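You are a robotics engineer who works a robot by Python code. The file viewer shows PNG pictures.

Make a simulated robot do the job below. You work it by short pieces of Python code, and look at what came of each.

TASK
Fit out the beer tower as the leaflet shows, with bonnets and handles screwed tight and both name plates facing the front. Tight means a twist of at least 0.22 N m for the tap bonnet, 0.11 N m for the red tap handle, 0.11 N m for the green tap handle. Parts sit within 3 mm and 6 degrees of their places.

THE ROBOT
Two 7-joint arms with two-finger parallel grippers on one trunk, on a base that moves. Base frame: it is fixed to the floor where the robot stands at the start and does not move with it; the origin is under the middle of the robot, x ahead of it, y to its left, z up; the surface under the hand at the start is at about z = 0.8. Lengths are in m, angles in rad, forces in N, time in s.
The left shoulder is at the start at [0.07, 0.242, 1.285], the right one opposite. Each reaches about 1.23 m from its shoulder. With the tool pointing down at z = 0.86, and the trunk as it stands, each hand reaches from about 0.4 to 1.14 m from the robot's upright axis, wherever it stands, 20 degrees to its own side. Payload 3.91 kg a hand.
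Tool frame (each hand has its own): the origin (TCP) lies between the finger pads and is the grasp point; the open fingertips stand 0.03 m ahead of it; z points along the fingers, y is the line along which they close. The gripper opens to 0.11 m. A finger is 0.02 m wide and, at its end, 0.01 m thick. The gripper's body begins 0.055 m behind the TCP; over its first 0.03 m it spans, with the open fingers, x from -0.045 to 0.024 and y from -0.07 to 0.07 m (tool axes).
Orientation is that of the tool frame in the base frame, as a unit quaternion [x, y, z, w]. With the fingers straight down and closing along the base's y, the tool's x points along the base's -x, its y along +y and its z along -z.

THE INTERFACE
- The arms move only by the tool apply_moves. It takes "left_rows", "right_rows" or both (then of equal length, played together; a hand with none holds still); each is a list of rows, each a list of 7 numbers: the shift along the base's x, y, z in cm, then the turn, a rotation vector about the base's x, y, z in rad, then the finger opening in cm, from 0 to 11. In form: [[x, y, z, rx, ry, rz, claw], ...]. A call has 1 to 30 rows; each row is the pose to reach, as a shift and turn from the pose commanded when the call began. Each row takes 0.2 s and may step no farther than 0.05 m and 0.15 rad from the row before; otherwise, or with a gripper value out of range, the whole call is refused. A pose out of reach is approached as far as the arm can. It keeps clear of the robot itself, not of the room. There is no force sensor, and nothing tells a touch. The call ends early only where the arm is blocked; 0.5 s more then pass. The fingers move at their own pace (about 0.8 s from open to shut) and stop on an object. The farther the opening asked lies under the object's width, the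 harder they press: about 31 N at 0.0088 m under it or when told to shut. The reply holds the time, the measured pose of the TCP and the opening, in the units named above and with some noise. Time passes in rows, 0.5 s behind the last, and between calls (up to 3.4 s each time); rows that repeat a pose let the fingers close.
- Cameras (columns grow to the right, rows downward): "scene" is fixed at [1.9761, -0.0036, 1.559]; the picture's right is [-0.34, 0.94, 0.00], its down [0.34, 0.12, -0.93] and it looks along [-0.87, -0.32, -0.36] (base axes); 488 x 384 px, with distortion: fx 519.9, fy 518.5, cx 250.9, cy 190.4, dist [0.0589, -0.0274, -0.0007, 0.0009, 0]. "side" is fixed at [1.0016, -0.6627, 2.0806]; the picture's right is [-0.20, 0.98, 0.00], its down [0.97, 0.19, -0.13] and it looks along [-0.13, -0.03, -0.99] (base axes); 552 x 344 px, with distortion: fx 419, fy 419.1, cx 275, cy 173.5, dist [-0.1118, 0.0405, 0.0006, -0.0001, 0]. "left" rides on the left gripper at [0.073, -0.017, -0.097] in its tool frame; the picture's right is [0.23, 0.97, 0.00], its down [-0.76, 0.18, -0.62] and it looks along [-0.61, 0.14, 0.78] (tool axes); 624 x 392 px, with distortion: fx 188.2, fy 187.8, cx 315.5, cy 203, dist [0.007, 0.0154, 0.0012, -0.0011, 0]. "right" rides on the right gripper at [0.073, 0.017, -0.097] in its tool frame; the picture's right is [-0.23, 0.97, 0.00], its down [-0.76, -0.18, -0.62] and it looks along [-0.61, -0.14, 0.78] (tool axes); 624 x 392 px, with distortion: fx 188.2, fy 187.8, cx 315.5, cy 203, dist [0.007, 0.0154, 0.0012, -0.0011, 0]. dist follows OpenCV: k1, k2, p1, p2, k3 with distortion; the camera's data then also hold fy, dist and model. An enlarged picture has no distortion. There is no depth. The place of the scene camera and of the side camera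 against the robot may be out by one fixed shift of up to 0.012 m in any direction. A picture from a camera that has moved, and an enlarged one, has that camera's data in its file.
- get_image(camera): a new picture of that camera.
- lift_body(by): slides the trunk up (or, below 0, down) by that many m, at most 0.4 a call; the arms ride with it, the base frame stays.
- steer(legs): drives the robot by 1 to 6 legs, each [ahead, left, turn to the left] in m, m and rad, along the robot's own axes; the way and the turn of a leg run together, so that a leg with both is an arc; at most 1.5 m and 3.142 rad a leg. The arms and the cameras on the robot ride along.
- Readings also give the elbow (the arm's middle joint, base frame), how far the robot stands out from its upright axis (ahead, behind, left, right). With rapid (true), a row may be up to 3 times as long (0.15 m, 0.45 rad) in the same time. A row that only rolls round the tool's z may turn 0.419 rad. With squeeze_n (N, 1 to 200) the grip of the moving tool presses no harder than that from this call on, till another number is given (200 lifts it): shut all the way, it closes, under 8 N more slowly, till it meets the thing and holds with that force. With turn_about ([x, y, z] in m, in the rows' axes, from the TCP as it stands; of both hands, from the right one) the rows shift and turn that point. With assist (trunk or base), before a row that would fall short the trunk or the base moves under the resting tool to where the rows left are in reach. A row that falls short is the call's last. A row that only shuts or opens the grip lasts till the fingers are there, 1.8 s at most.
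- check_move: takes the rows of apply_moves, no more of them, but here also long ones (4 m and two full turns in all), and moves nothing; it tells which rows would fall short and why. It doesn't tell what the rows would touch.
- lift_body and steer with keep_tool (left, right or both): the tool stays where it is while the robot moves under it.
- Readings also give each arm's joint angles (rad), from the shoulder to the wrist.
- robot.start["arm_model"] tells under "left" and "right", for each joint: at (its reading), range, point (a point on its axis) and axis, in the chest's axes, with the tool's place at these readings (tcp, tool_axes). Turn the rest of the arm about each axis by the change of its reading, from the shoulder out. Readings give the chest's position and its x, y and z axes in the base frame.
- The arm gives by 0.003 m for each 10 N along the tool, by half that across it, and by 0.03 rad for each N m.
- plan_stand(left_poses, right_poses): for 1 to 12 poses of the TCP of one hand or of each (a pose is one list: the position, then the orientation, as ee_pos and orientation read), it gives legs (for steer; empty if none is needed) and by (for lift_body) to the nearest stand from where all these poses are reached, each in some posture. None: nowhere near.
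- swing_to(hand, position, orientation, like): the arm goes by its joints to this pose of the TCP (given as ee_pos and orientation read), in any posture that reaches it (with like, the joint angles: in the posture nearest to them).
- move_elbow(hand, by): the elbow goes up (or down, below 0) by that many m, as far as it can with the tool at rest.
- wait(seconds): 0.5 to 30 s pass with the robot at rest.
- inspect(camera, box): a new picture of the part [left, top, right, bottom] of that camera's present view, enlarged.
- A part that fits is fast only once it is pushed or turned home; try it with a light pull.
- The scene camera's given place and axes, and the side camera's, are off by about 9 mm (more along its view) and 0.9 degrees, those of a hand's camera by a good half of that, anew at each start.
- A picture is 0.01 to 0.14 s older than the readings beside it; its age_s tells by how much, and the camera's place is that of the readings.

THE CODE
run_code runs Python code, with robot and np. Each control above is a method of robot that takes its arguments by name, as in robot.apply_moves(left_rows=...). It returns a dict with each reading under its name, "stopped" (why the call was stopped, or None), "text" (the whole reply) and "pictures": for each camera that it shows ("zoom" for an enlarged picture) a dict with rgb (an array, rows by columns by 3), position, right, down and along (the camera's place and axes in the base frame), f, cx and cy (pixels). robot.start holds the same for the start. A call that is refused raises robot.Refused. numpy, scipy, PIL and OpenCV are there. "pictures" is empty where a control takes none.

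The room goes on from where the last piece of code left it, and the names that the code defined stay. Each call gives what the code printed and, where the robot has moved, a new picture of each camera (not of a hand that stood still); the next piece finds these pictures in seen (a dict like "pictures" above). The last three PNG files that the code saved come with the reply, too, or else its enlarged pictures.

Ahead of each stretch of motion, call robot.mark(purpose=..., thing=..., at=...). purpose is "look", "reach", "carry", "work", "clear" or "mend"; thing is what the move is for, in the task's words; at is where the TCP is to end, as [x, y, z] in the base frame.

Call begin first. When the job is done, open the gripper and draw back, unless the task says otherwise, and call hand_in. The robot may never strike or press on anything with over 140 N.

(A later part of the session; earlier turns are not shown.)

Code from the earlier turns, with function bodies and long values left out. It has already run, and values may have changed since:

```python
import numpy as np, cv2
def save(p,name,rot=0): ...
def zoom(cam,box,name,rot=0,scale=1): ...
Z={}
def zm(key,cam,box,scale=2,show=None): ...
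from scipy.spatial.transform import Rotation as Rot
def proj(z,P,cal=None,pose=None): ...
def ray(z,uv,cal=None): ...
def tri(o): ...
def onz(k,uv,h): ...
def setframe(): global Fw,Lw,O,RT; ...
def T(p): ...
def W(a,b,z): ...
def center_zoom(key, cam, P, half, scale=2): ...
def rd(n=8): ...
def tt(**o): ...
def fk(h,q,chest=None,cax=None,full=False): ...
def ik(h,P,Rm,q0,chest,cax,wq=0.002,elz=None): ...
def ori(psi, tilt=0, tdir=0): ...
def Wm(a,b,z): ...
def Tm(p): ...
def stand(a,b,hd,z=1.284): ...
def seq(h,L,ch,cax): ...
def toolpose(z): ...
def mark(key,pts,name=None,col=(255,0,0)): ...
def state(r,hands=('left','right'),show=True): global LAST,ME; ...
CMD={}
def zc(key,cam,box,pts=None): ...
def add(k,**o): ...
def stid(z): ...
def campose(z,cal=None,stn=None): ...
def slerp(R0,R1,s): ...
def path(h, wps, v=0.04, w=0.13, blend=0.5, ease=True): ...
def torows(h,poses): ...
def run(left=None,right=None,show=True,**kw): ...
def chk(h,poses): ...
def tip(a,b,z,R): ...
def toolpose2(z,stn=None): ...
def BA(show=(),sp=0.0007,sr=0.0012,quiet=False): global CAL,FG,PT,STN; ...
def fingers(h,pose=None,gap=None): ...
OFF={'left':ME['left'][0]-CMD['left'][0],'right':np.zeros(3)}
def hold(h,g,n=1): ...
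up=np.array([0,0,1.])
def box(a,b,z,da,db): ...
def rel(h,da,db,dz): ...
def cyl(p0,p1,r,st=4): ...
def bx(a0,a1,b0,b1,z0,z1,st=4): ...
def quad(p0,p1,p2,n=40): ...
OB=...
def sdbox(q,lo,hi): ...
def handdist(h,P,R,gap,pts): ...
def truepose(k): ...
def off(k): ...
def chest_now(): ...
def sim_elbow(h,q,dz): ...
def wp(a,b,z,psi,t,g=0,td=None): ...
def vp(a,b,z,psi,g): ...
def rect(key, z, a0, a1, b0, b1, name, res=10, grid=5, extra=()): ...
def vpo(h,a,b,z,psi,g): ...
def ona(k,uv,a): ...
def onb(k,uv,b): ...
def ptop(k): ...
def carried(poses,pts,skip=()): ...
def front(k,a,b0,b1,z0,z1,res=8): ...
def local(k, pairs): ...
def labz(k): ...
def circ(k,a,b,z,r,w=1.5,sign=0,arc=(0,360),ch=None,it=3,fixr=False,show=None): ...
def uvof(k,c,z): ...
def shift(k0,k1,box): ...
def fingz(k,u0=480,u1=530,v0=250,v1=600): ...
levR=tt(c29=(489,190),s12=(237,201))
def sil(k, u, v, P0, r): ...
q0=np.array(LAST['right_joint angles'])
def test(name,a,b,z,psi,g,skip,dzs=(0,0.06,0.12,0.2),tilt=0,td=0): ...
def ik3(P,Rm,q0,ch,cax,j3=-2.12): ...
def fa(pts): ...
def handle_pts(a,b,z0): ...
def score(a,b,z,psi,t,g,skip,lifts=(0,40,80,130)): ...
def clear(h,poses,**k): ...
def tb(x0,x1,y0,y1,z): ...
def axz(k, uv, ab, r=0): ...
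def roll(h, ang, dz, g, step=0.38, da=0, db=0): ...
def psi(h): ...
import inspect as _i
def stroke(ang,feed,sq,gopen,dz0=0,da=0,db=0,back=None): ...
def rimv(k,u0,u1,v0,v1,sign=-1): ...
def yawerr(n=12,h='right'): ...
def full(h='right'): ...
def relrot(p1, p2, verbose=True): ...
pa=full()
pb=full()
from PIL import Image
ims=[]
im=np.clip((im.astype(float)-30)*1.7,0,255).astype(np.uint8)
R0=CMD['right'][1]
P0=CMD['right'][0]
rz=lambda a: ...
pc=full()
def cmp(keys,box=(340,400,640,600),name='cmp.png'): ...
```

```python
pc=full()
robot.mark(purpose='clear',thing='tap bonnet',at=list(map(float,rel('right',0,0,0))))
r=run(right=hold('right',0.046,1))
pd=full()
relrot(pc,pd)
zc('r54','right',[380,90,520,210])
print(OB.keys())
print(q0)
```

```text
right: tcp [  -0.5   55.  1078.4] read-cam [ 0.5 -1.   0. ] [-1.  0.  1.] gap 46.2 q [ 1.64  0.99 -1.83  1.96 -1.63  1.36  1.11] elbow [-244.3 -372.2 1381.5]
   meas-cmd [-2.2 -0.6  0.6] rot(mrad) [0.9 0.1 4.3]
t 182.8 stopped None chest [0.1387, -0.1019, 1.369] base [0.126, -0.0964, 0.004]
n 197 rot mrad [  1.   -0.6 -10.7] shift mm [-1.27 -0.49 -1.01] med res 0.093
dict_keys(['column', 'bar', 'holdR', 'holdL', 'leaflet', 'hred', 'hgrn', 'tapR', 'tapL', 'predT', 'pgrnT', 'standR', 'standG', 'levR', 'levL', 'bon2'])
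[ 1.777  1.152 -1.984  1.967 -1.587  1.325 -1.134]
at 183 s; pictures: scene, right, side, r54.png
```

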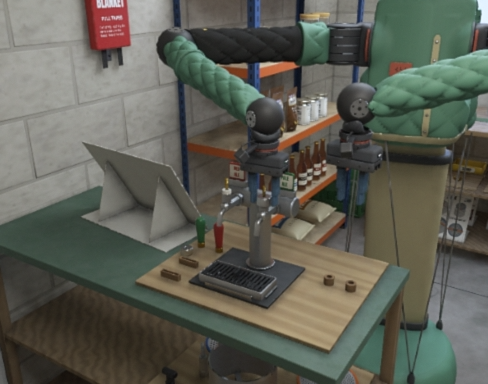

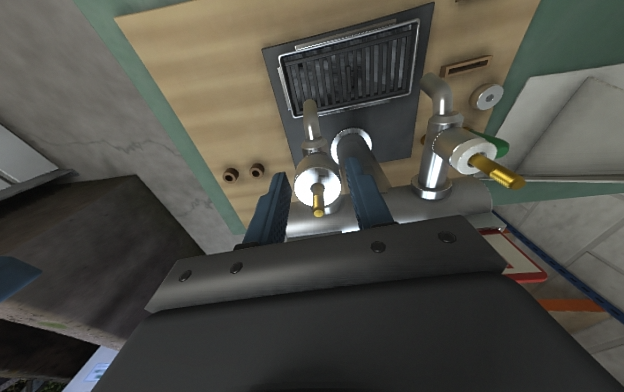

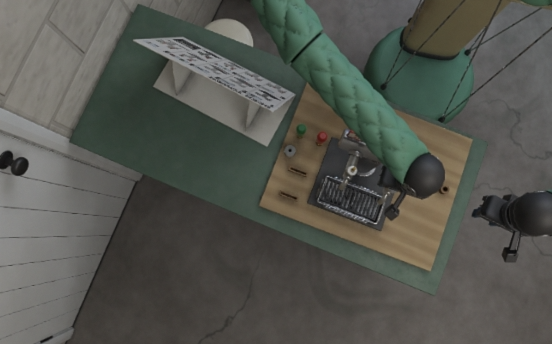

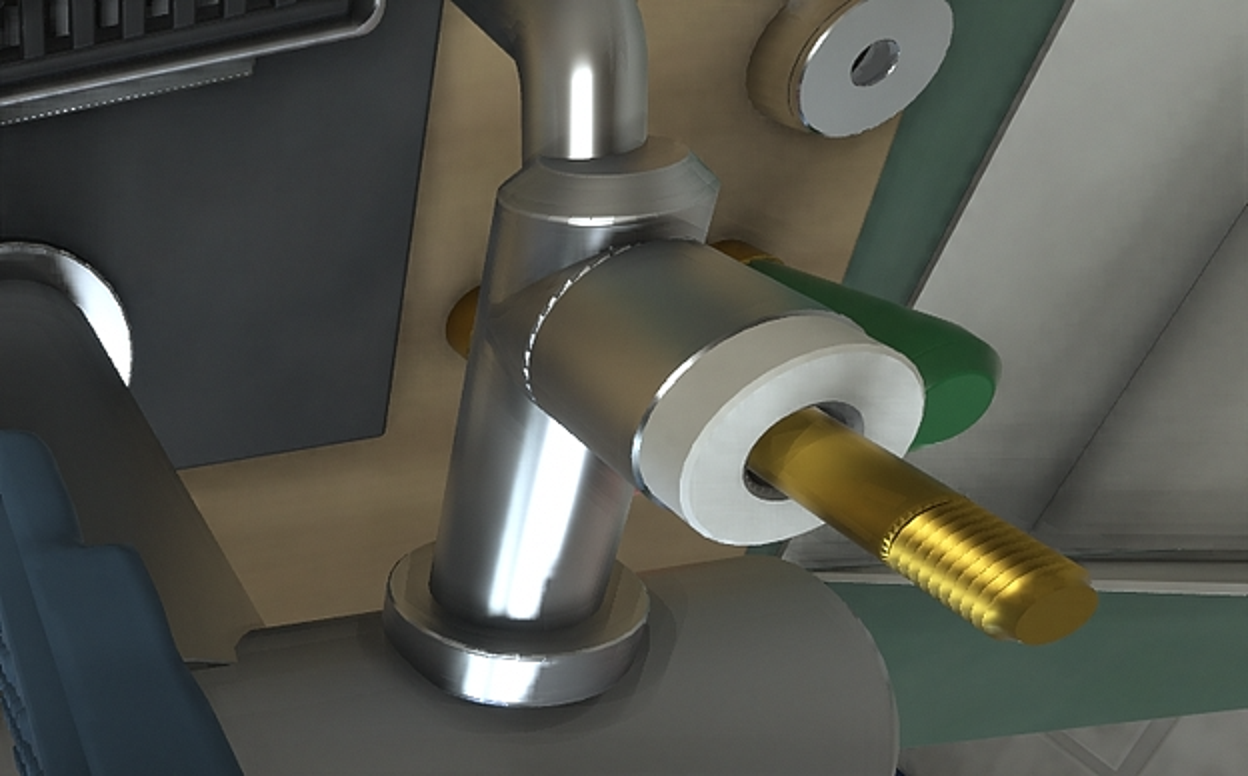

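```python
ch,cax=chest_now()
res=[]
for ps_ in range(-120,241,15):
    for t in (-28,-22,-16,-10,0,10,16,22,28):
        s=score(-35.9,-223.8,817,ps_,t,0.045,('bon2',),lifts=(0,40))
        res.append((min(s[0][0],s[1]),ps_,t,s))
res.sort(key=lambda x:-x[0])
for x in res[:25]: print(x)
```

```text
(15, 45, 28, ((18.4, 'hgrn/finger'), 15, np.float64(-0.0)))
(15, 225, -28, ((18.4, 'hgrn/finger'), 15, np.float64(-3.1)))
(13.5, -120, -22, ((13.5, 'hgrn/finger'), 17, np.float64(3.0)))
(13.5, 60, 22, ((13.5, 'hgrn/finger'), 17, np.float64(-0.2)))
(13.5, 240, -22, ((13.5, 'hgrn/finger'), 17, np.float64(-3.3)))
(12.9, -120, -28, ((12.9, 'tapR/ball'), 13, np.float64(3.0)))
(12.9, 60, 28, ((12.9, 'tapR/ball'), 13, np.float64(-0.2)))
(12.9, 240, -28, ((12.9, 'tapR/ball'), 13, np.float64(-3.3)))
(9, -120, -16, ((9.8, 'hgrn/body'), 9, np.float64(2.9)))
(9, 45, 22, ((18.1, 'hgrn/finger'), 9, np.float64(-0.0)))
(9, 60, 16, ((9.8, 'hgrn/body'), 9, np.float64(-0.2)))
(9, 225, -22, ((18.1, 'hgrn/finger'), 9, np.float64(-3.1)))
(9, 240, -16, ((9.8, 'hgrn/body'), 9, np.float64(-3.3)))
(6, 30, 28, ((25.4, 'hgrn/finger'), 6, np.float64(0.2)))
(6, 210, -28, ((25.4, 'hgrn/finger'), 6, np.float64(-3.0)))
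(4.1, 150, 10, ((4.1, 'hgrn/body'), 6, np.float64(-1.7)))
(2, 45, 16, ((17.9, 'hgrn/finger'), 2, np.float64(-0.0)))
(2, 225, -16, ((17.9, 'hgrn/finger'), 2, np.float64(-3.2)))
(1, 30, 22, ((25.0, 'hgrn/finger'), 1, np.float64(0.2)))
(1, 210, -22, ((25.0, 'hgrn/finger'), 1, np.float64(-3.0)))
(0, 165, 10, ((7.6, 'hgrn/body'), 0, np.float64(-1.9)))
(-0.3, -105, -16, ((-0.3, 'hgrn/body'), 13, np.float64(2.7)))
(-0.3, 75, 16, ((-0.3, 'hgrn/body'), 13, np.float64(-0.4)))
(-1, -120, -10, ((2.3, 'leaflet/cam'), -1, np.float64(2.9)))
(-1, 15, 28, ((28.6, 'standG/finger'), -1, np.float64(0.3)))
at 183 s; pictures: none, as the robot has not moved
```

```python
print(psi('right'), Tm(CMD['right'][0]))
for ps_,t in [(50,23),(55,23),(55,25),(50,25)]:
    print(ps_,t,score(-35.9,-223.8,817,ps_,t,0.046,('bon2',),lifts=(0,20,40,80,130,180,240)))
pc_=Tm(CMD['right'][0]); p0=psi('right')
w=[vp(pc_[0],pc_[1],1112,p0,0.046), wp(40,0,1120,20,6,0.046), wp(25,-195,1085,52,22,0.046), wp(-20,-212,930,53,24,0.046), wp(-35.9,-223.8,870,53,24,0.046), wp(-35.9,-223.8,845,53,24,0.046)]
w=[(P-OFF['right']*(i>0),R,g) for i,(P,R,g) in enumerate(w)]
ps=path('right',w,v=0.04,w=0.13,blend=0.5)
clear('right',ps,thr=45); chk('right',ps)
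for P,R,g in ps: print(Tm(P+R[:,2]*0.03))
```

```text
2.3414056775431136 [   1.6   55.6 1077.8]
50 23 ((15.2, 'hgrn/finger'), 13, np.float64(-0.1))
55 23 ((14.0, 'hgrn/finger'), 15, np.float64(-0.1))
55 25 ((14.2, 'hgrn/finger'), 18, np.float64(-0.1))
50 25 ((15.4, 'hgrn/finger'), 15, np.float64(-0.1))
right 18 {'bar': (25.5, 'body', 14), 'holdR': (42.9, 'forearm', 17), 'leaflet': (24.0, 'forearm', 17), 'hred': (30.3, 'body', 17), 'hgrn': (15.9, 'finger', 16), 'tapR': (30.4, 'forearm', 16), 'tapL': (11.6, 'finger', 0), 'standG': (32.2, 'finger', 17), 'levR': (20.5, 'finger', 7), 'levL': (10.9, 'finger', 0), 'bon2': (11.5, 'finger', 17)}
   q min [ 1.45  0.99 -2.04  1.7  -1.77  1.37 -0.14] max [ 1.71  1.17 -1.79  1.96 -1.47  1.72  1.1 ] end elbow [-299. -428. 1318.]
18 rows: every row is in reach
[   1.6   55.6 1056.8]
[   2.    55.1 1083.9]
[   7.7   47.1 1107.2]
[  20.2   29.7 1114.7]
[  33.1    7.4 1116. ]
[  38.3  -24.6 1112.9]
[  35.9  -62.3 1106.3]
[  32.8 -100.9 1099.4]
[  29.8 -141.6 1092.1]
[  26.2 -176.2 1081.9]
[  19.3 -195.5 1058.8]
[   9.2 -201.  1024.3]
[  -1.8 -205.2  986.5]
[ -12.2 -209.2  950.6]
[ -22.1 -214.5  914.8]
[ -30.4 -220.2  879. ]
[ -34.4 -223.2  851.8]
[ -34.7 -223.4  842.9]
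at 183 s; pictures: scene, side
```

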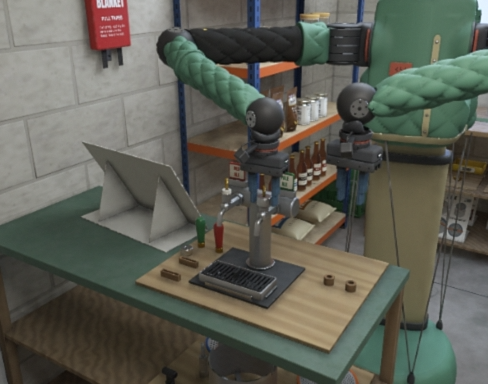

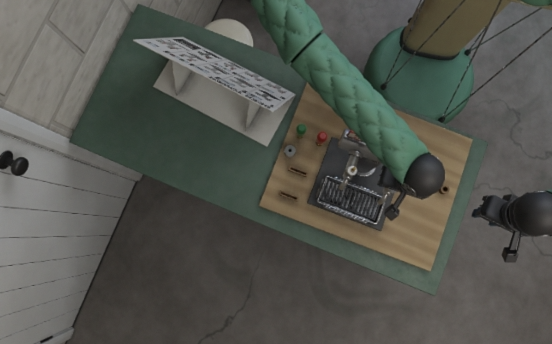

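```python
w[0]=vp(pc_[0],pc_[1],1120,p0,0.046)
ps=path('right',w,v=0.04,w=0.13,blend=0.5)
robot.mark(purpose='reach',thing='tap bonnet',at=list(map(float,wp(-35.9,-223.8,817,53,24)[0])))
r=run(right=ps)
zc('r55','right',[260,100,370,190],[Wm(-35.9,-223.8,832.4)])
center_zoom('c55','scene',Wm(-36,-224,850),30)
center_zoom('s55','side',Wm(-65,-260,1066),60)
```

```text
right: tcp [ -29.7 -211.5  872.5] read-cam [-0.3  1.   0.7] [-1.  1. -2.] gap 46.2 q [ 1.45  1.14 -2.03  1.72 -1.77  1.43 -0.09] elbow [-310.4 -429.5 1323.6]
   meas-cmd [-2.3  2.1  2.2] rot(mrad) [ 2.4  1.3 -3.9]
t 186.9 stopped None chest [0.1365, -0.1041, 1.3675] base [0.126, -0.0964, 0.004]
at 187 s; pictures: scene, right, side, r55.png, c55.png, s55.png
```

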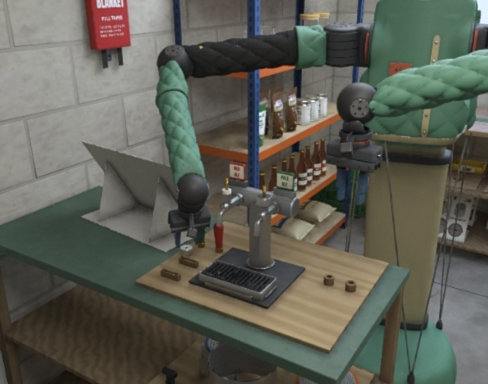

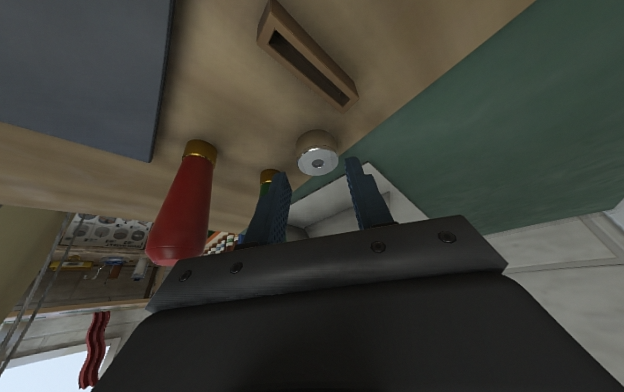

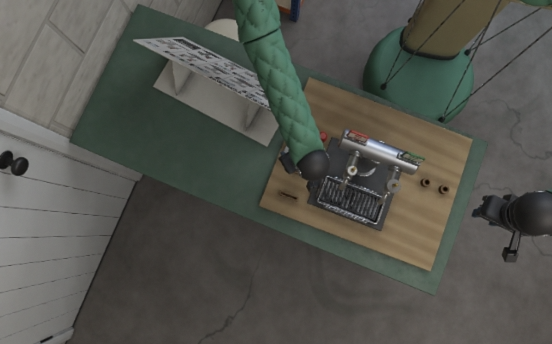

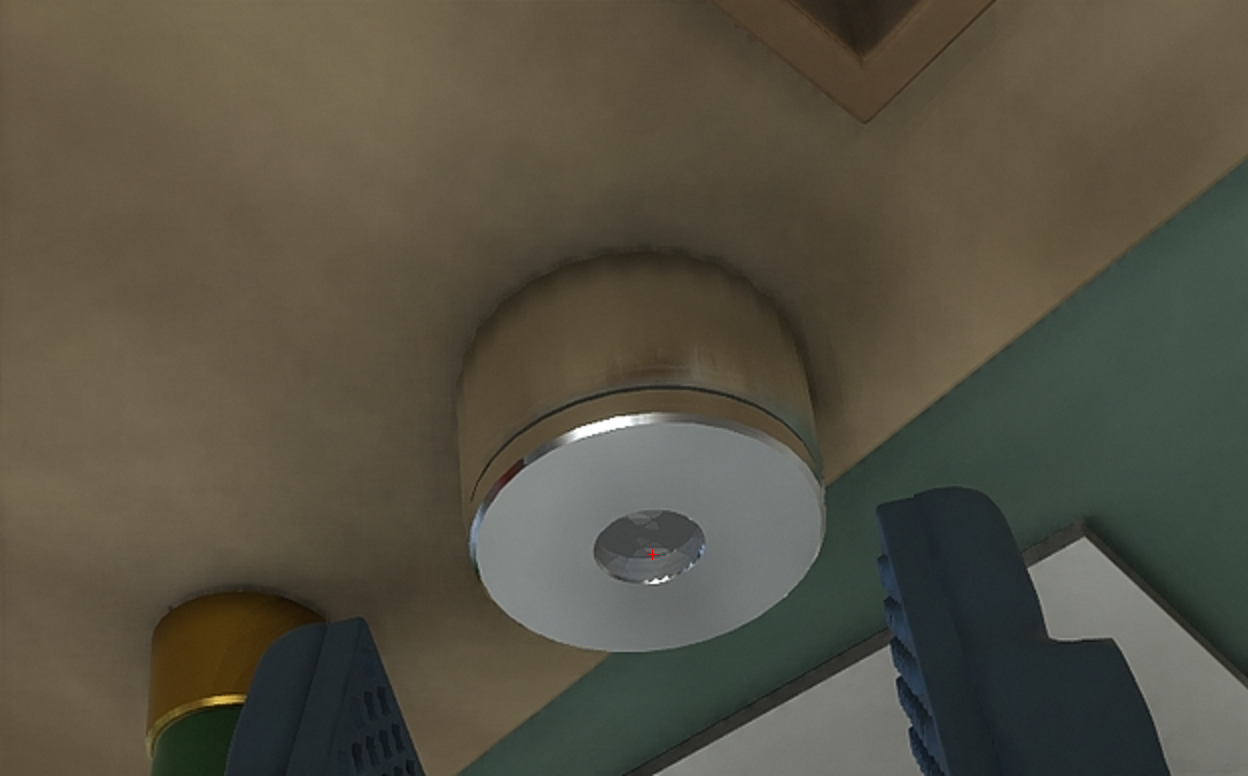

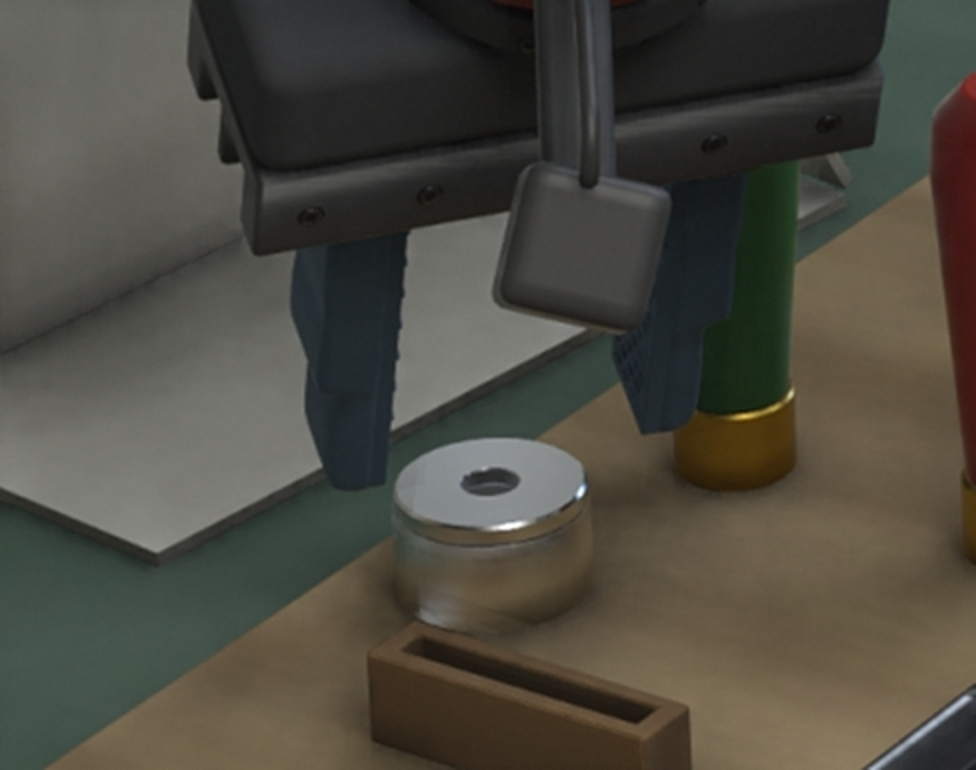

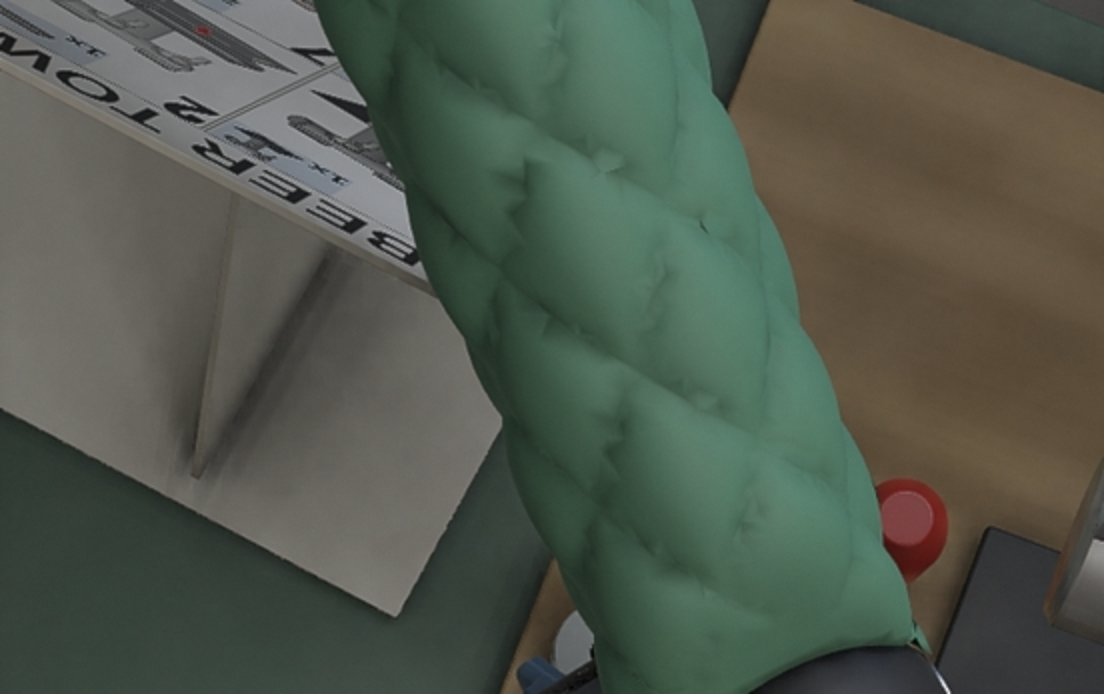

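```python
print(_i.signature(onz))
pb2=onz('r55',(650,546.5),832.4); print(pb2)
o=off('r55')
tp,tR=truepose('r55')
print('tips now',Tm(tp+tR[:,2]*0.03))
Pg,Rg,_=wp(-35.9,-223.8,817,53,24)
ps=path('right',[(Pg-OFF['right'],Rg,0.046)],v=0.015)
clear('right',ps,thr=40,skip=('bon2',))
```

```text
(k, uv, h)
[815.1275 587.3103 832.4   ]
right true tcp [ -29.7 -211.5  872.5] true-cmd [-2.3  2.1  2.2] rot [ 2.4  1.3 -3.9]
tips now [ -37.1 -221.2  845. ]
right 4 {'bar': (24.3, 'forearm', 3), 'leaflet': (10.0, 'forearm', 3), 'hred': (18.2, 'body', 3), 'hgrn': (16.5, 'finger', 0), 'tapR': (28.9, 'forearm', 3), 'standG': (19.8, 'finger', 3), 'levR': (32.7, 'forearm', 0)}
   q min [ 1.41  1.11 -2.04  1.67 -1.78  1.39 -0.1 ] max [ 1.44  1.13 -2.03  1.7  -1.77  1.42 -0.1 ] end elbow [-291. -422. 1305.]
at 187 s; pictures: none, as the robot has not moved
```

```python
print(Tm(onz('r55',(650,546.5),0.8324)))
print(Tm(onz('c55',(490,481),0.8324)), uvof if False else '')
print(proj(Z['c55'],Wm(-35.9,-223.8,832.4)))
for zt in (817,819,821):
  for t in (24,27):
    Pg,Rg,_=wp(-35.9,-223.8,zt,53,t)
    ps=path('right',[(Pg-OFF['right'],Rg,0.046)],v=0.015)
    print(zt,t); clear('right',ps,thr=25,skip=('bon2',))
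```

```text
[ -35.2 -222.8  832.4]
[ -34.6 -223.2  832.4] 
[491.526  477.2071]
817 24
right 4 {'bar': (24.3, 'forearm', 3), 'leaflet': (10.0, 'forearm', 3), 'hred': (18.2, 'body', 3), 'hgrn': (16.5, 'finger', 0), 'standG': (19.8, 'finger', 3)}
   q min [ 1.41  1.11 -2.04  1.67 -1.78  1.39 -0.1 ] max [ 1.44  1.13 -2.03  1.7  -1.77  1.42 -0.1 ] end elbow [-291. -422. 1305.]
817 27
right 4 {'bar': (22.7, 'forearm', 3), 'leaflet': (13.2, 'forearm', 3), 'hred': (18.3, 'body', 3), 'hgrn': (16.5, 'finger', 0), 'tapR': (20.6, 'forearm', 3), 'standG': (18.4, 'finger', 3)}
   q min [ 1.41  1.08 -2.05  1.65 -1.77  1.43 -0.1 ] max [ 1.44  1.12 -2.03  1.7  -1.77  1.43 -0.09] end elbow [-282. -414. 1303.]
819 24
right 4 {'bar': (24.6, 'forearm', 3), 'leaflet': (10.9, 'forearm', 3), 'hred': (18.5, 'body', 3), 'hgrn': (16.5, 'finger', 0), 'standG': (20.8, 'finger', 3)}
   q min [ 1.41  1.11 -2.04  1.67 -1.77  1.39 -0.1 ] max [ 1.44  1.13 -2.03  1.7  -1.77  1.42 -0.1 ] end elbow [-292. -423. 1306.]
819 27
right 4 {'bar': (22.9, 'forearm', 3), 'leaflet': (14.1, 'forearm', 3), 'hred': (18.6, 'body', 3), 'hgrn': (16.5, 'finger', 0), 'tapR': (20.6, 'forearm', 3), 'standG': (19.4, 'finger', 3)}
   q min [ 1.41  1.08 -2.05  1.65 -1.77  1.43 -0.1 ] max [ 1.44  1.12 -2.03  1.7  -1.77  1.43 -0.09] end elbow [-282. -414. 1304.]
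821 24
right 4 {'bar': (24.8, 'forearm', 3), 'leaflet': (11.8, 'forearm', 3), 'hred': (19.0, 'body', 3), 'hgrn': (16.4, 'finger', 0), 'standG': (22.0, 'finger', 3)}
   q min [ 1.42  1.11 -2.04  1.67 -1.77  1.39 -0.1 ] max [ 1.44  1.13 -2.03  1.7  -1.77  1.42 -0.1 ] end elbow [-292. -423. 1306.]
821 27
right 4 {'bar': (23.2, 'forearm', 3), 'leaflet': (14.9, 'forearm', 3), 'hred': (19.2, 'body', 3), 'hgrn': (16.5, 'finger', 0), 'tapR': (20.7, 'forearm', 3), 'standG': (20.6, 'finger', 3)}
   q min [ 1.42  1.09 -2.05  1.66 -1.77  1.43 -0.1 ] max [ 1.44  1.12 -2.03  1.7  -1.77  1.44 -0.09] end elbow [-283. -415. 1305.]
at 187 s; pictures: none, as the robot has not moved
```

```python
Pg=rel('right',1.6,-1.3,-27); Rg=CMD['right'][1]
ps=path('right',[(Pg,Rg,0.046)],v=0.012)
robot.mark(purpose='reach',thing='tap bonnet',at=list(map(float,Pg)))
r=run(right=ps+[(Pg,Rg,0.046),(Pg,Rg,0)],squeeze_n=22)
zc('r56','right',[260,115,370,205])
center_zoom('c56','scene',Wm(-36,-224,830),25)
```

```text
right: tcp [ -29.7 -215.1  844.8] read-cam [0.2 2.1 0.8] [ 0.  3. -0.] gap 34.2 q [ 1.41  1.12 -2.03  1.68 -1.79  1.39 -0.09] elbow [-303.  -423.5 1310.4]
   meas-cmd [-4.  -0.2  1.5] rot(mrad) [-2.2 -0.  -1.1]
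t 189.0 stopped None chest [0.1366, -0.1041, 1.3674] base [0.126, -0.0964, 0.004]
at 189 s; pictures: scene, right, side, r56.png, c56.png
```

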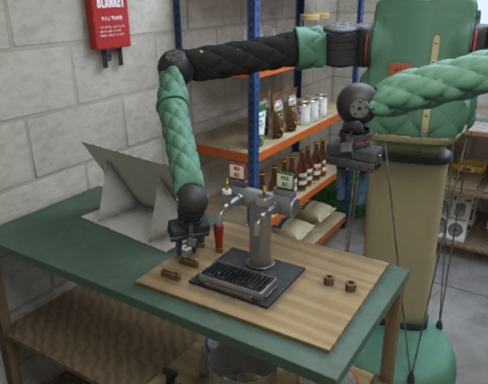

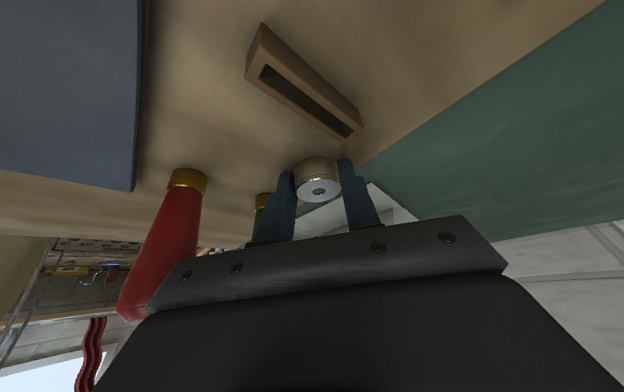

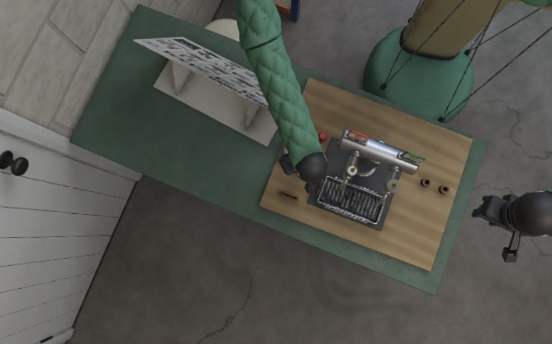

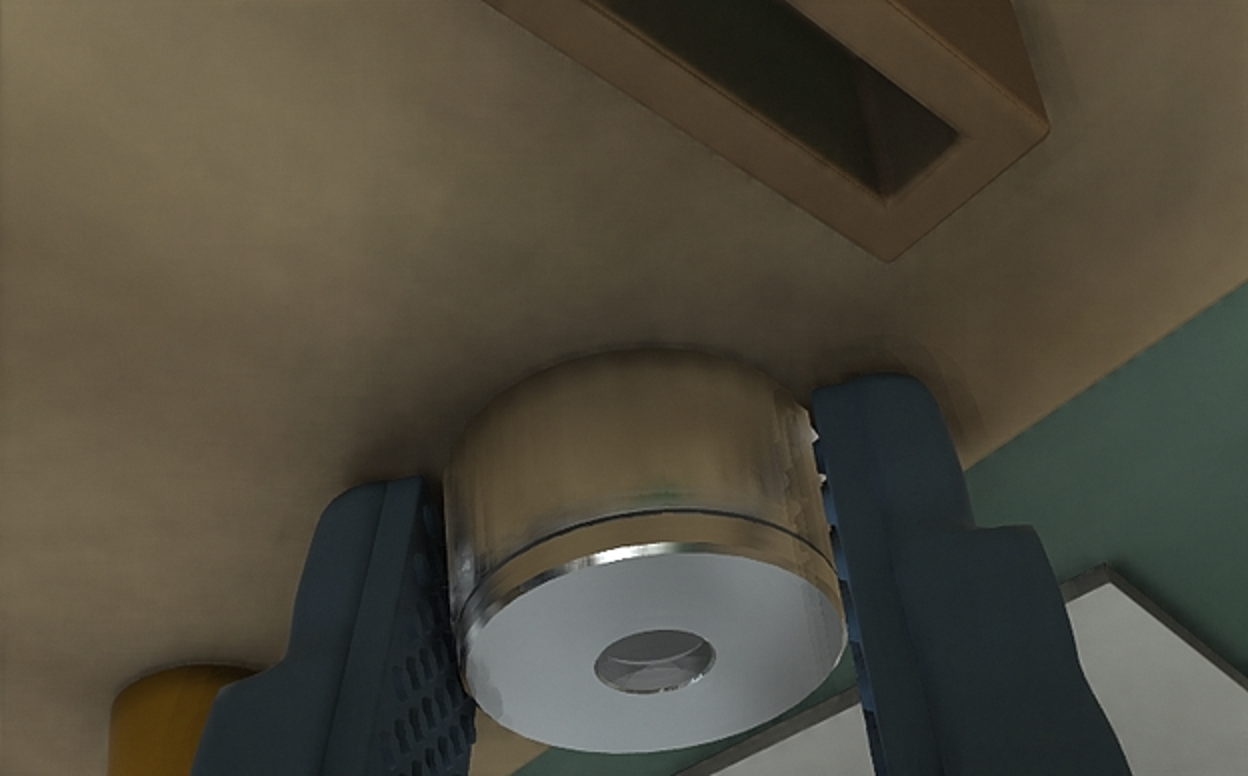

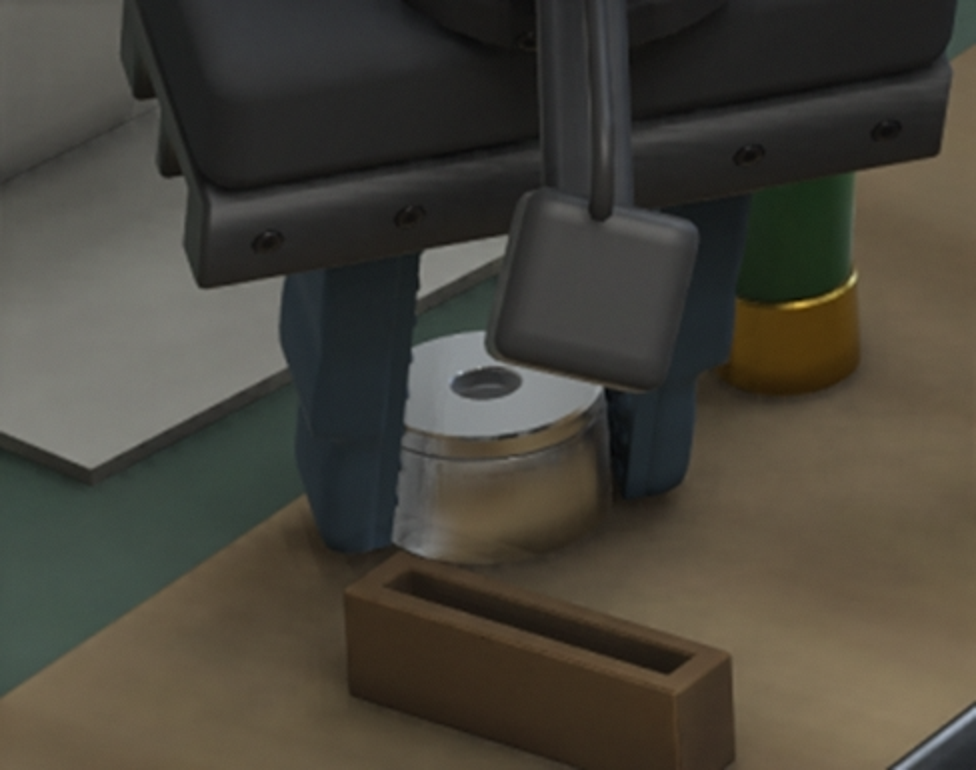

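```python
tp,tR=truepose('r56')
Pb=onz('r56',(655,661),0.8324); print(Tm(Pb),Tm(onz('c56',(487,382),0.8324)))
c=circ('r56',*Tm(Pb)[:2],832.4,5.4,w=1.0,sign=1)
B2=(Pb-tp)@tR; print('top in tool',B2*1000, 'axis in tool', up@tR)
if 'bon2' in OB: OB_bon2=OB.pop('bon2')
def bp(a,b,ztop,ps_,t=24,g=0,off=None):
    R=ori(ps_,t,ps_); return (Wm(a,b,ztop)-R@B2-(OFF['right'] if off is None else off),R,g)
pc_=Tm(CMD['right'][0])
P1=rel('right',2,2,40)
w=[(P1,CMD['right'][1],0),bp(-10,-208,950,53),bp(22,-185,1110,66),bp(4,-85,1140,98),bp(levR[0] if False else -0.6,-55.4,1128,110),bp(-0.6,-55.4,1120,110)]
ps=path('right',w,v=0.04,w=0.13,blend=0.5)
clear('right',ps,thr=45); chk('right',ps)
th=np.linspace(0,2*np.pi,24,endpoint=False); ax=up@tR; e1=np.cross(ax,[0,1,0]); e1/=np.linalg.norm(e1); e2=np.cross(ax,e1)
B2pts=np.array([B2-ax*h+0.018*(e1*np.cos(t)+e2*np.sin(t)) for h in(0,0.011,0.022) for t in th]+[B2-ax*0.022])
carried(ps,B2pts)
for P,R,g in ps: print(Tm(P+OFF['right']+R@B2))
clear('right',[bp(-0.6,-55.4,1070,110,g=0.046)],thr=60,skip=('tapR','levR'))
```

```text
[ -36.7 -224.7  832.4] [ -34.4 -223.6  832.4]
r56 circle [ -36.89 -224.77    5.41] inliers 0.88
top in tool [-5.7063  0.1944 16.1268] axis in tool [-0.4083  0.0014 -0.9128]
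right 16 {'bar': (27.8, 'forearm', 0), 'holdR': (44.5, 'forearm', 0), 'leaflet': (13.5, 'forearm', 0), 'hred': (23.0, 'body', 0), 'hgrn': (31.3, 'body', 0), 'tapR': (30.1, 'forearm', 1), 'standG': (26.8, 'finger', 0), 'levR': (8.1, 'finger', 15)}
   q min [ 1.42  1.06 -2.03  1.68 -1.86  1.4  -0.76] max [ 1.78  1.16 -1.91  2.04 -1.69  1.76 -0.1 ] end elbow [-266. -402. 1408.]
16 rows: every row is in reach
  part standG 24.0 0
  part levR 3.3 15
[ -33.4 -224.4  841.8]
[ -30.2 -221.9  869.1]
[ -22.7 -216.7  904.9]
[ -12.6 -209.7  942.7]
[  -4.3 -203.9  978.9]
[   3.1 -198.6 1015.5]
[  10.8 -193.1 1054.1]
[  17.3 -186.6 1088.6]
[  19.1 -173.3 1110.6]
[  15.9 -151.7 1120.1]
[  11.9 -129.6 1126.7]
[   8.  -107.4 1133.4]
[   4.2  -85.5 1136.3]
[   1.3  -67.7 1132.1]
[  -0.3  -57.4 1124. ]
[  -0.6  -55.4 1120. ]
right 1 {'bar': (28.1, 'finger', 0), 'holdR': (32.6, 'finger', 0), 'predT': (24.6, 'body', 0), 'pgrnT': (42.1, 'cam', 0), 'levL': (38.3, 'cam', 0)}
   q min [ 1.73  1.04 -1.99  2.02 -1.91  1.6  -0.73] max [ 1.73  1.04 -1.99  2.02 -1.91  1.6  -0.73] end elbow [-258. -395. 1398.]
at 189 s; pictures: scene, side
```

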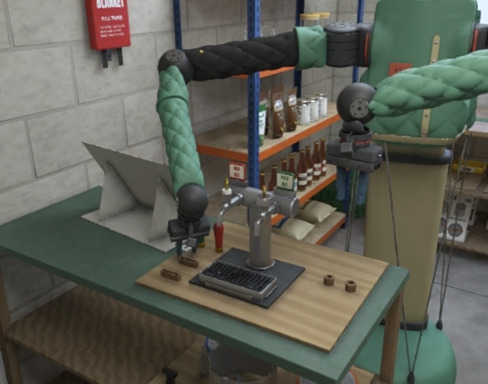

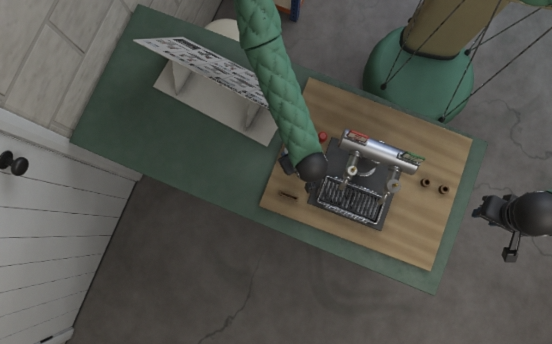

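```python
w[-1]=bp(-0.6,-55.4,1121,110); w[-2]=bp(-0.6,-55.4,1132,110)
ps=path('right',w,v=0.04,w=0.13,blend=0.5)
robot.mark(purpose='carry',thing='tap bonnet',at=list(map(float,bp(-0.6,-55.4,1070,110)[0])))
r=run(right=ps)
zc('r57','right',[260,105,370,205])
center_zoom('c57','scene',Wm(0,-55,1090),25)
zc('l57','left',[524,150,624,225])
```

```text
right: tcp [  -4.4  -42.9 1131.7] read-cam [-1.8  0.6  0.1] [-2.  2. -2.] gap 34.2 q [ 1.78  1.06 -1.93  2.05 -1.86  1.67 -0.74] elbow [-273.1 -399.2 1416.4]
   meas-cmd [-0.8  1.   0.4] rot(mrad) [-0.8  1.6 -4.8]
t 192.6 stopped None chest [0.1367, -0.1033, 1.3691] base [0.126, -0.0964, 0.004]
at 193 s; pictures: scene, right, side, r57.png, c57.png, l57.png
```

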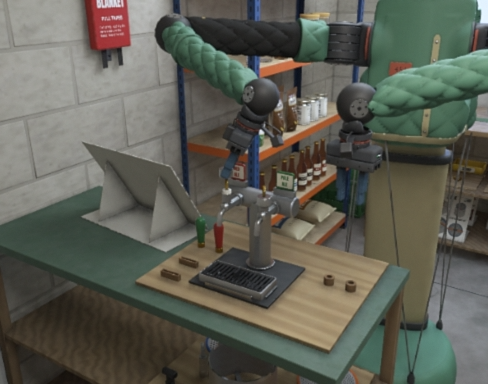

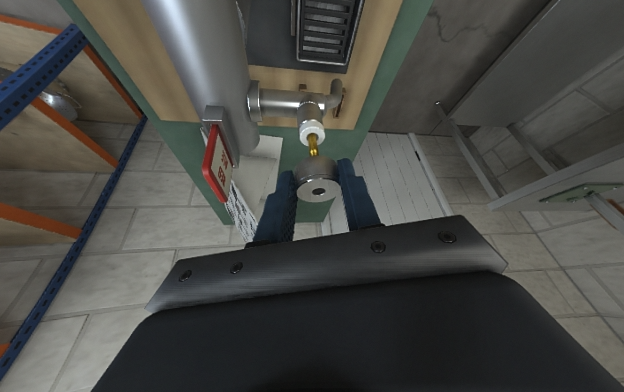

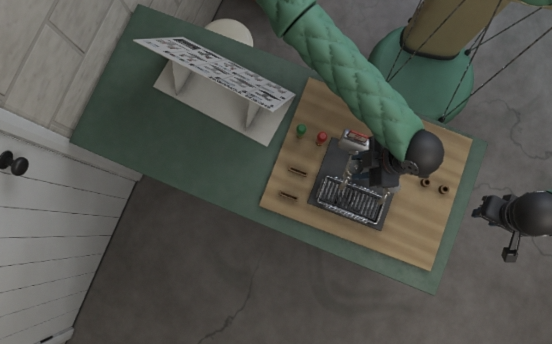

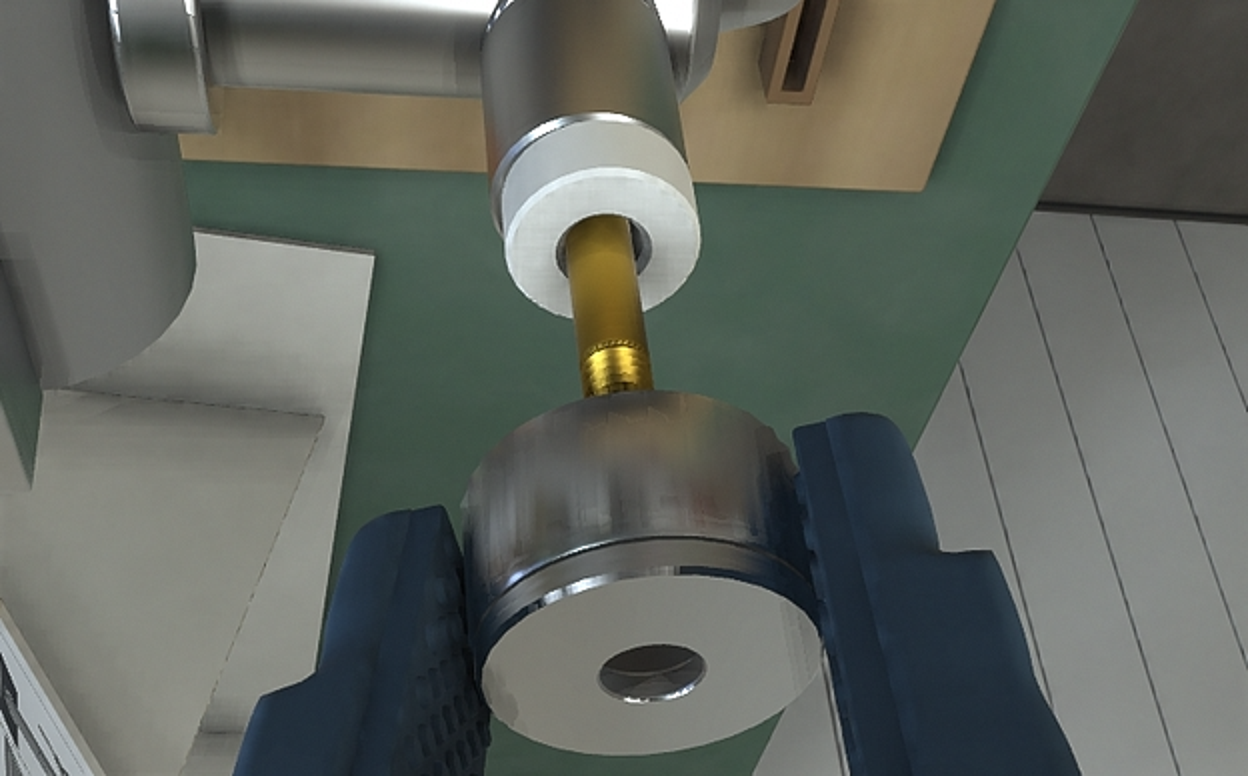

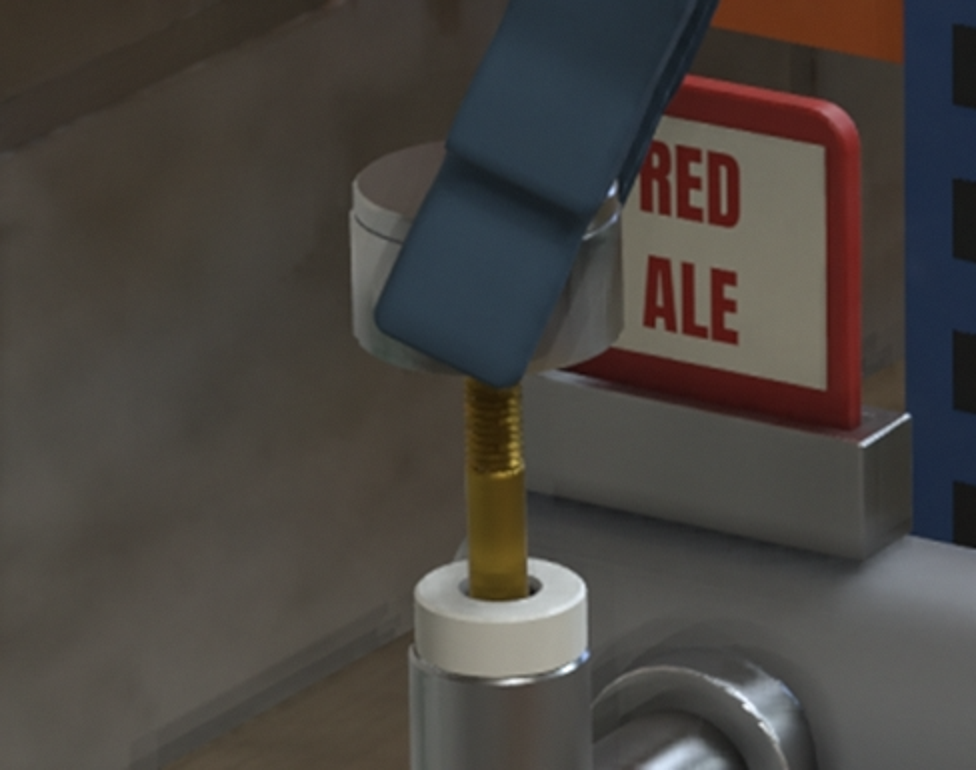

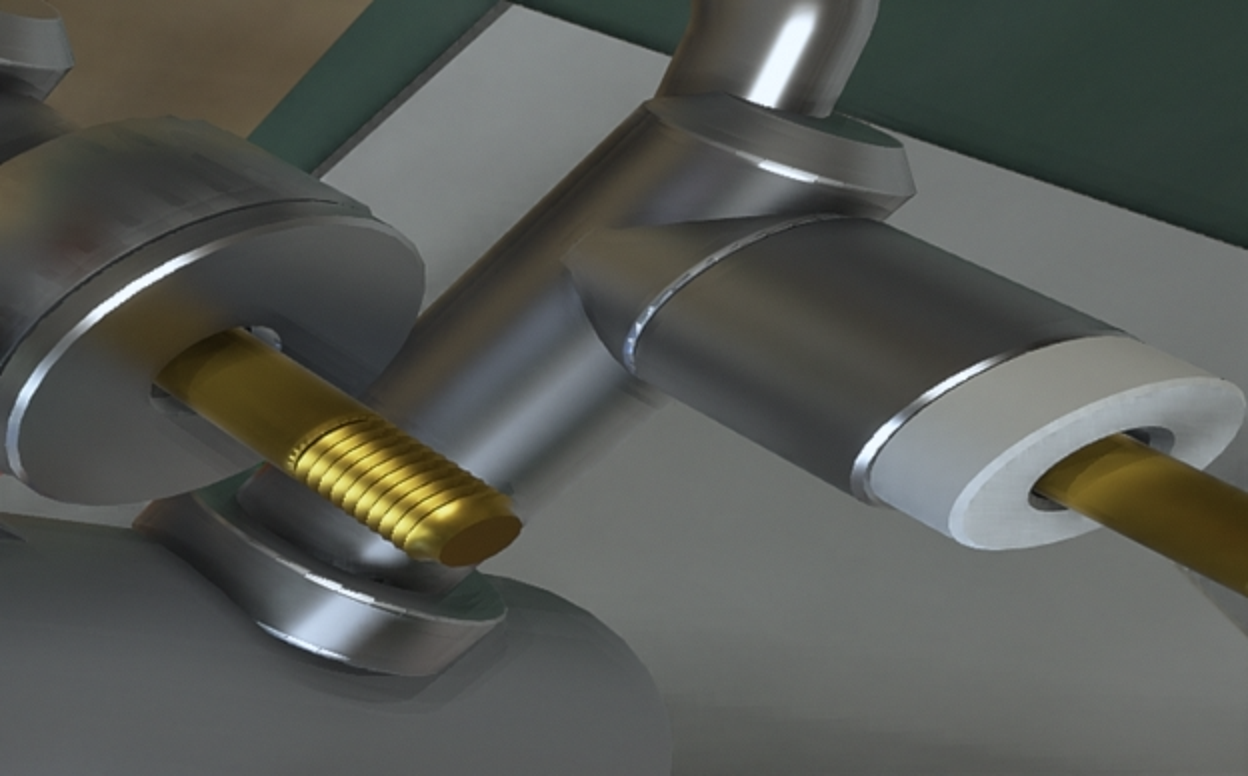

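```python
tp,tR=truepose('r57')
top=tp+tR@B2; print('bonnet top',Tm(top),'pred uv',proj(Z['r57'],top),'axis',(tR@ax)@RT)
print('washer',circ('r57',-0.8,-55,1061.7,12.0,w=1.5,sign=-1,arc=(200,380)))
print(Tm(onz('r57',(603,246),1.0617)),'lever',Tm(onz('r57',(615,364),1.0785)))
for z in (1061.7,1078,1093,1110): print(z,proj(Z['c57'],Wm(-0.8,-55,z)),proj(Z['c57'],Wm(-0.6,-55.4,z)))
print(proj(Z['c57'],top),proj(Z['c57'],top-up*0.011))
print(axz('c57',(400,241),(-0.6,-56),0))
mark('r57',[top,Wm(-0.8,-55,1061.7),Wm(-0.6,-55.4,1079)])
mark('c57',[top,top-up*0.022,Wm(-0.8,-55,1061.7),Wm(-0.6,-55.4,1079)])
```

```text
bonnet top [  -0.2  -54.  1119.3] pred uv [651.9289 672.4006] axis [ 0.0034 -0.0004  1.    ]
r57 circle [ -1.12 -52.85  12.33] inliers 0.63
washer [ -1.1217 -52.8536  12.328 ]
[  -0.2  -52.7 1061.7] lever [  -0.1  -54.3 1078.5]
1061.7 [497.8104 582.9026] [494.4883 582.8293]
1078 [495.3901 469.3143] [492.0529 469.243 ]
1093 [493.1432 363.8681] [489.7921 363.7987]
1110 [490.5738 243.2854] [487.2067 243.2182]
[493.4918 179.5196] [495.1536 258.1318]
1110.47
at 193 s; pictures: r57.png, c57.png
```

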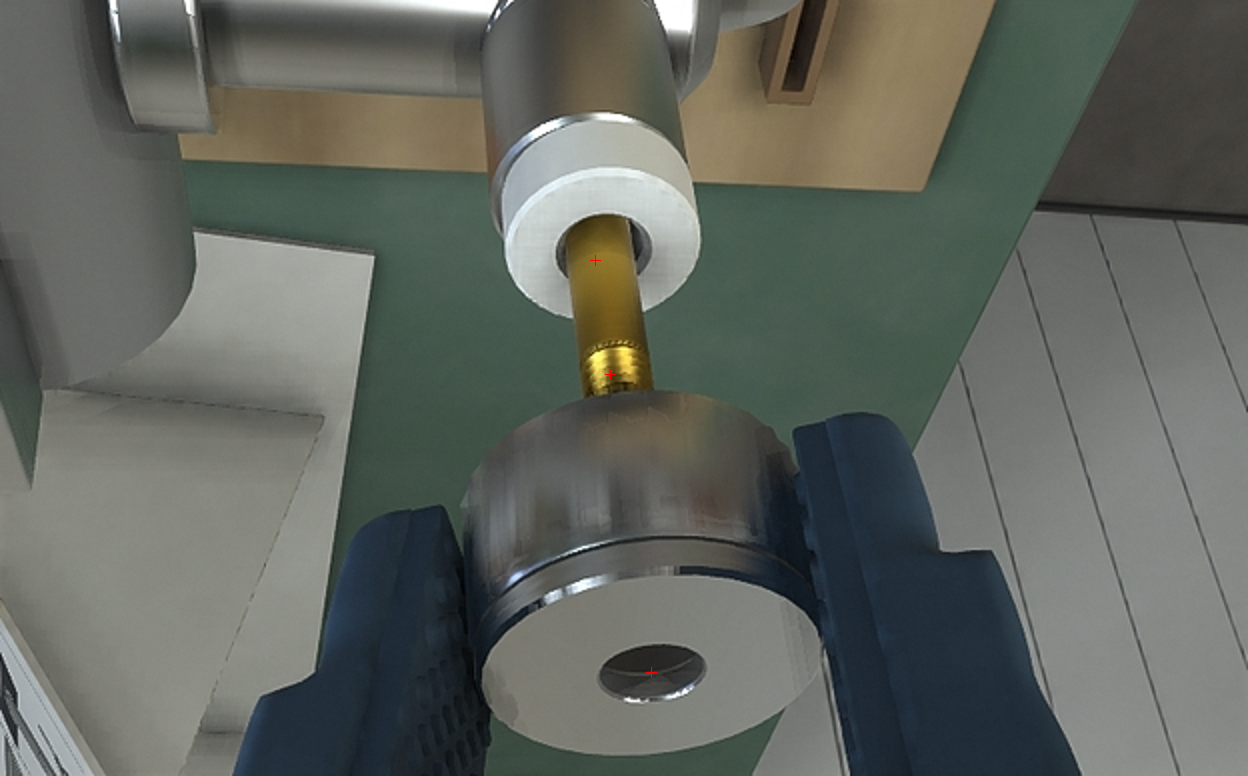

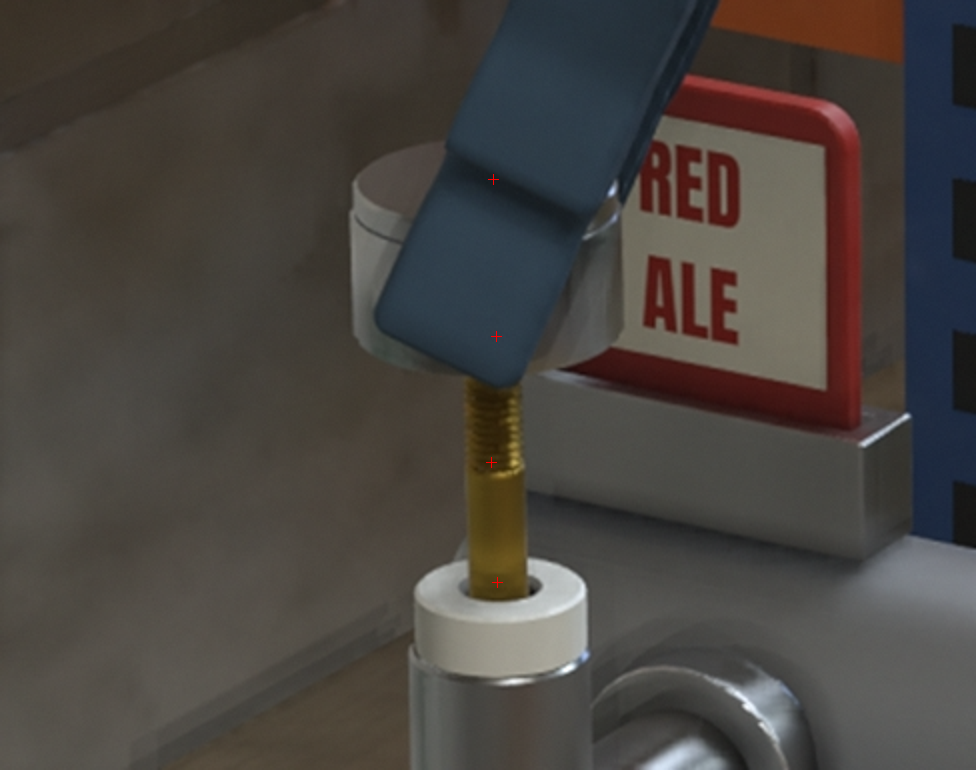

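```python
R=CMD['right'][1]
ps=path('right',[(rel('right',-0.3,0.8,-8),R,0),(rel('right',-0.3,0.8,-45),R,0)],v=0.008)
r=run(right=ps)
zc('r58','right',[260,115,370,205])
center_zoom('c58','scene',Wm(0,-55,1065),25)
zc('l58','left',[524,150,624,225])
```

```text
right: tcp [  -5.5  -44.6 1086.9] read-cam [-0.6  1.5 -1.7] [-1.  0. -0.] gap 34.2 q [ 1.71  1.05 -1.95  2.04 -1.91  1.62 -0.72] elbow [-265.3 -397.1 1398.4]
   meas-cmd [-1.7 -1.4  0.6] rot(mrad) [ 1.1  1.3 -4.5]
t 194.5 stopped None chest [0.1367, -0.1032, 1.3691] base [0.126, -0.0964, 0.004]
at 195 s; pictures: scene, right, side, r58.png, c58.png, l58.png
```

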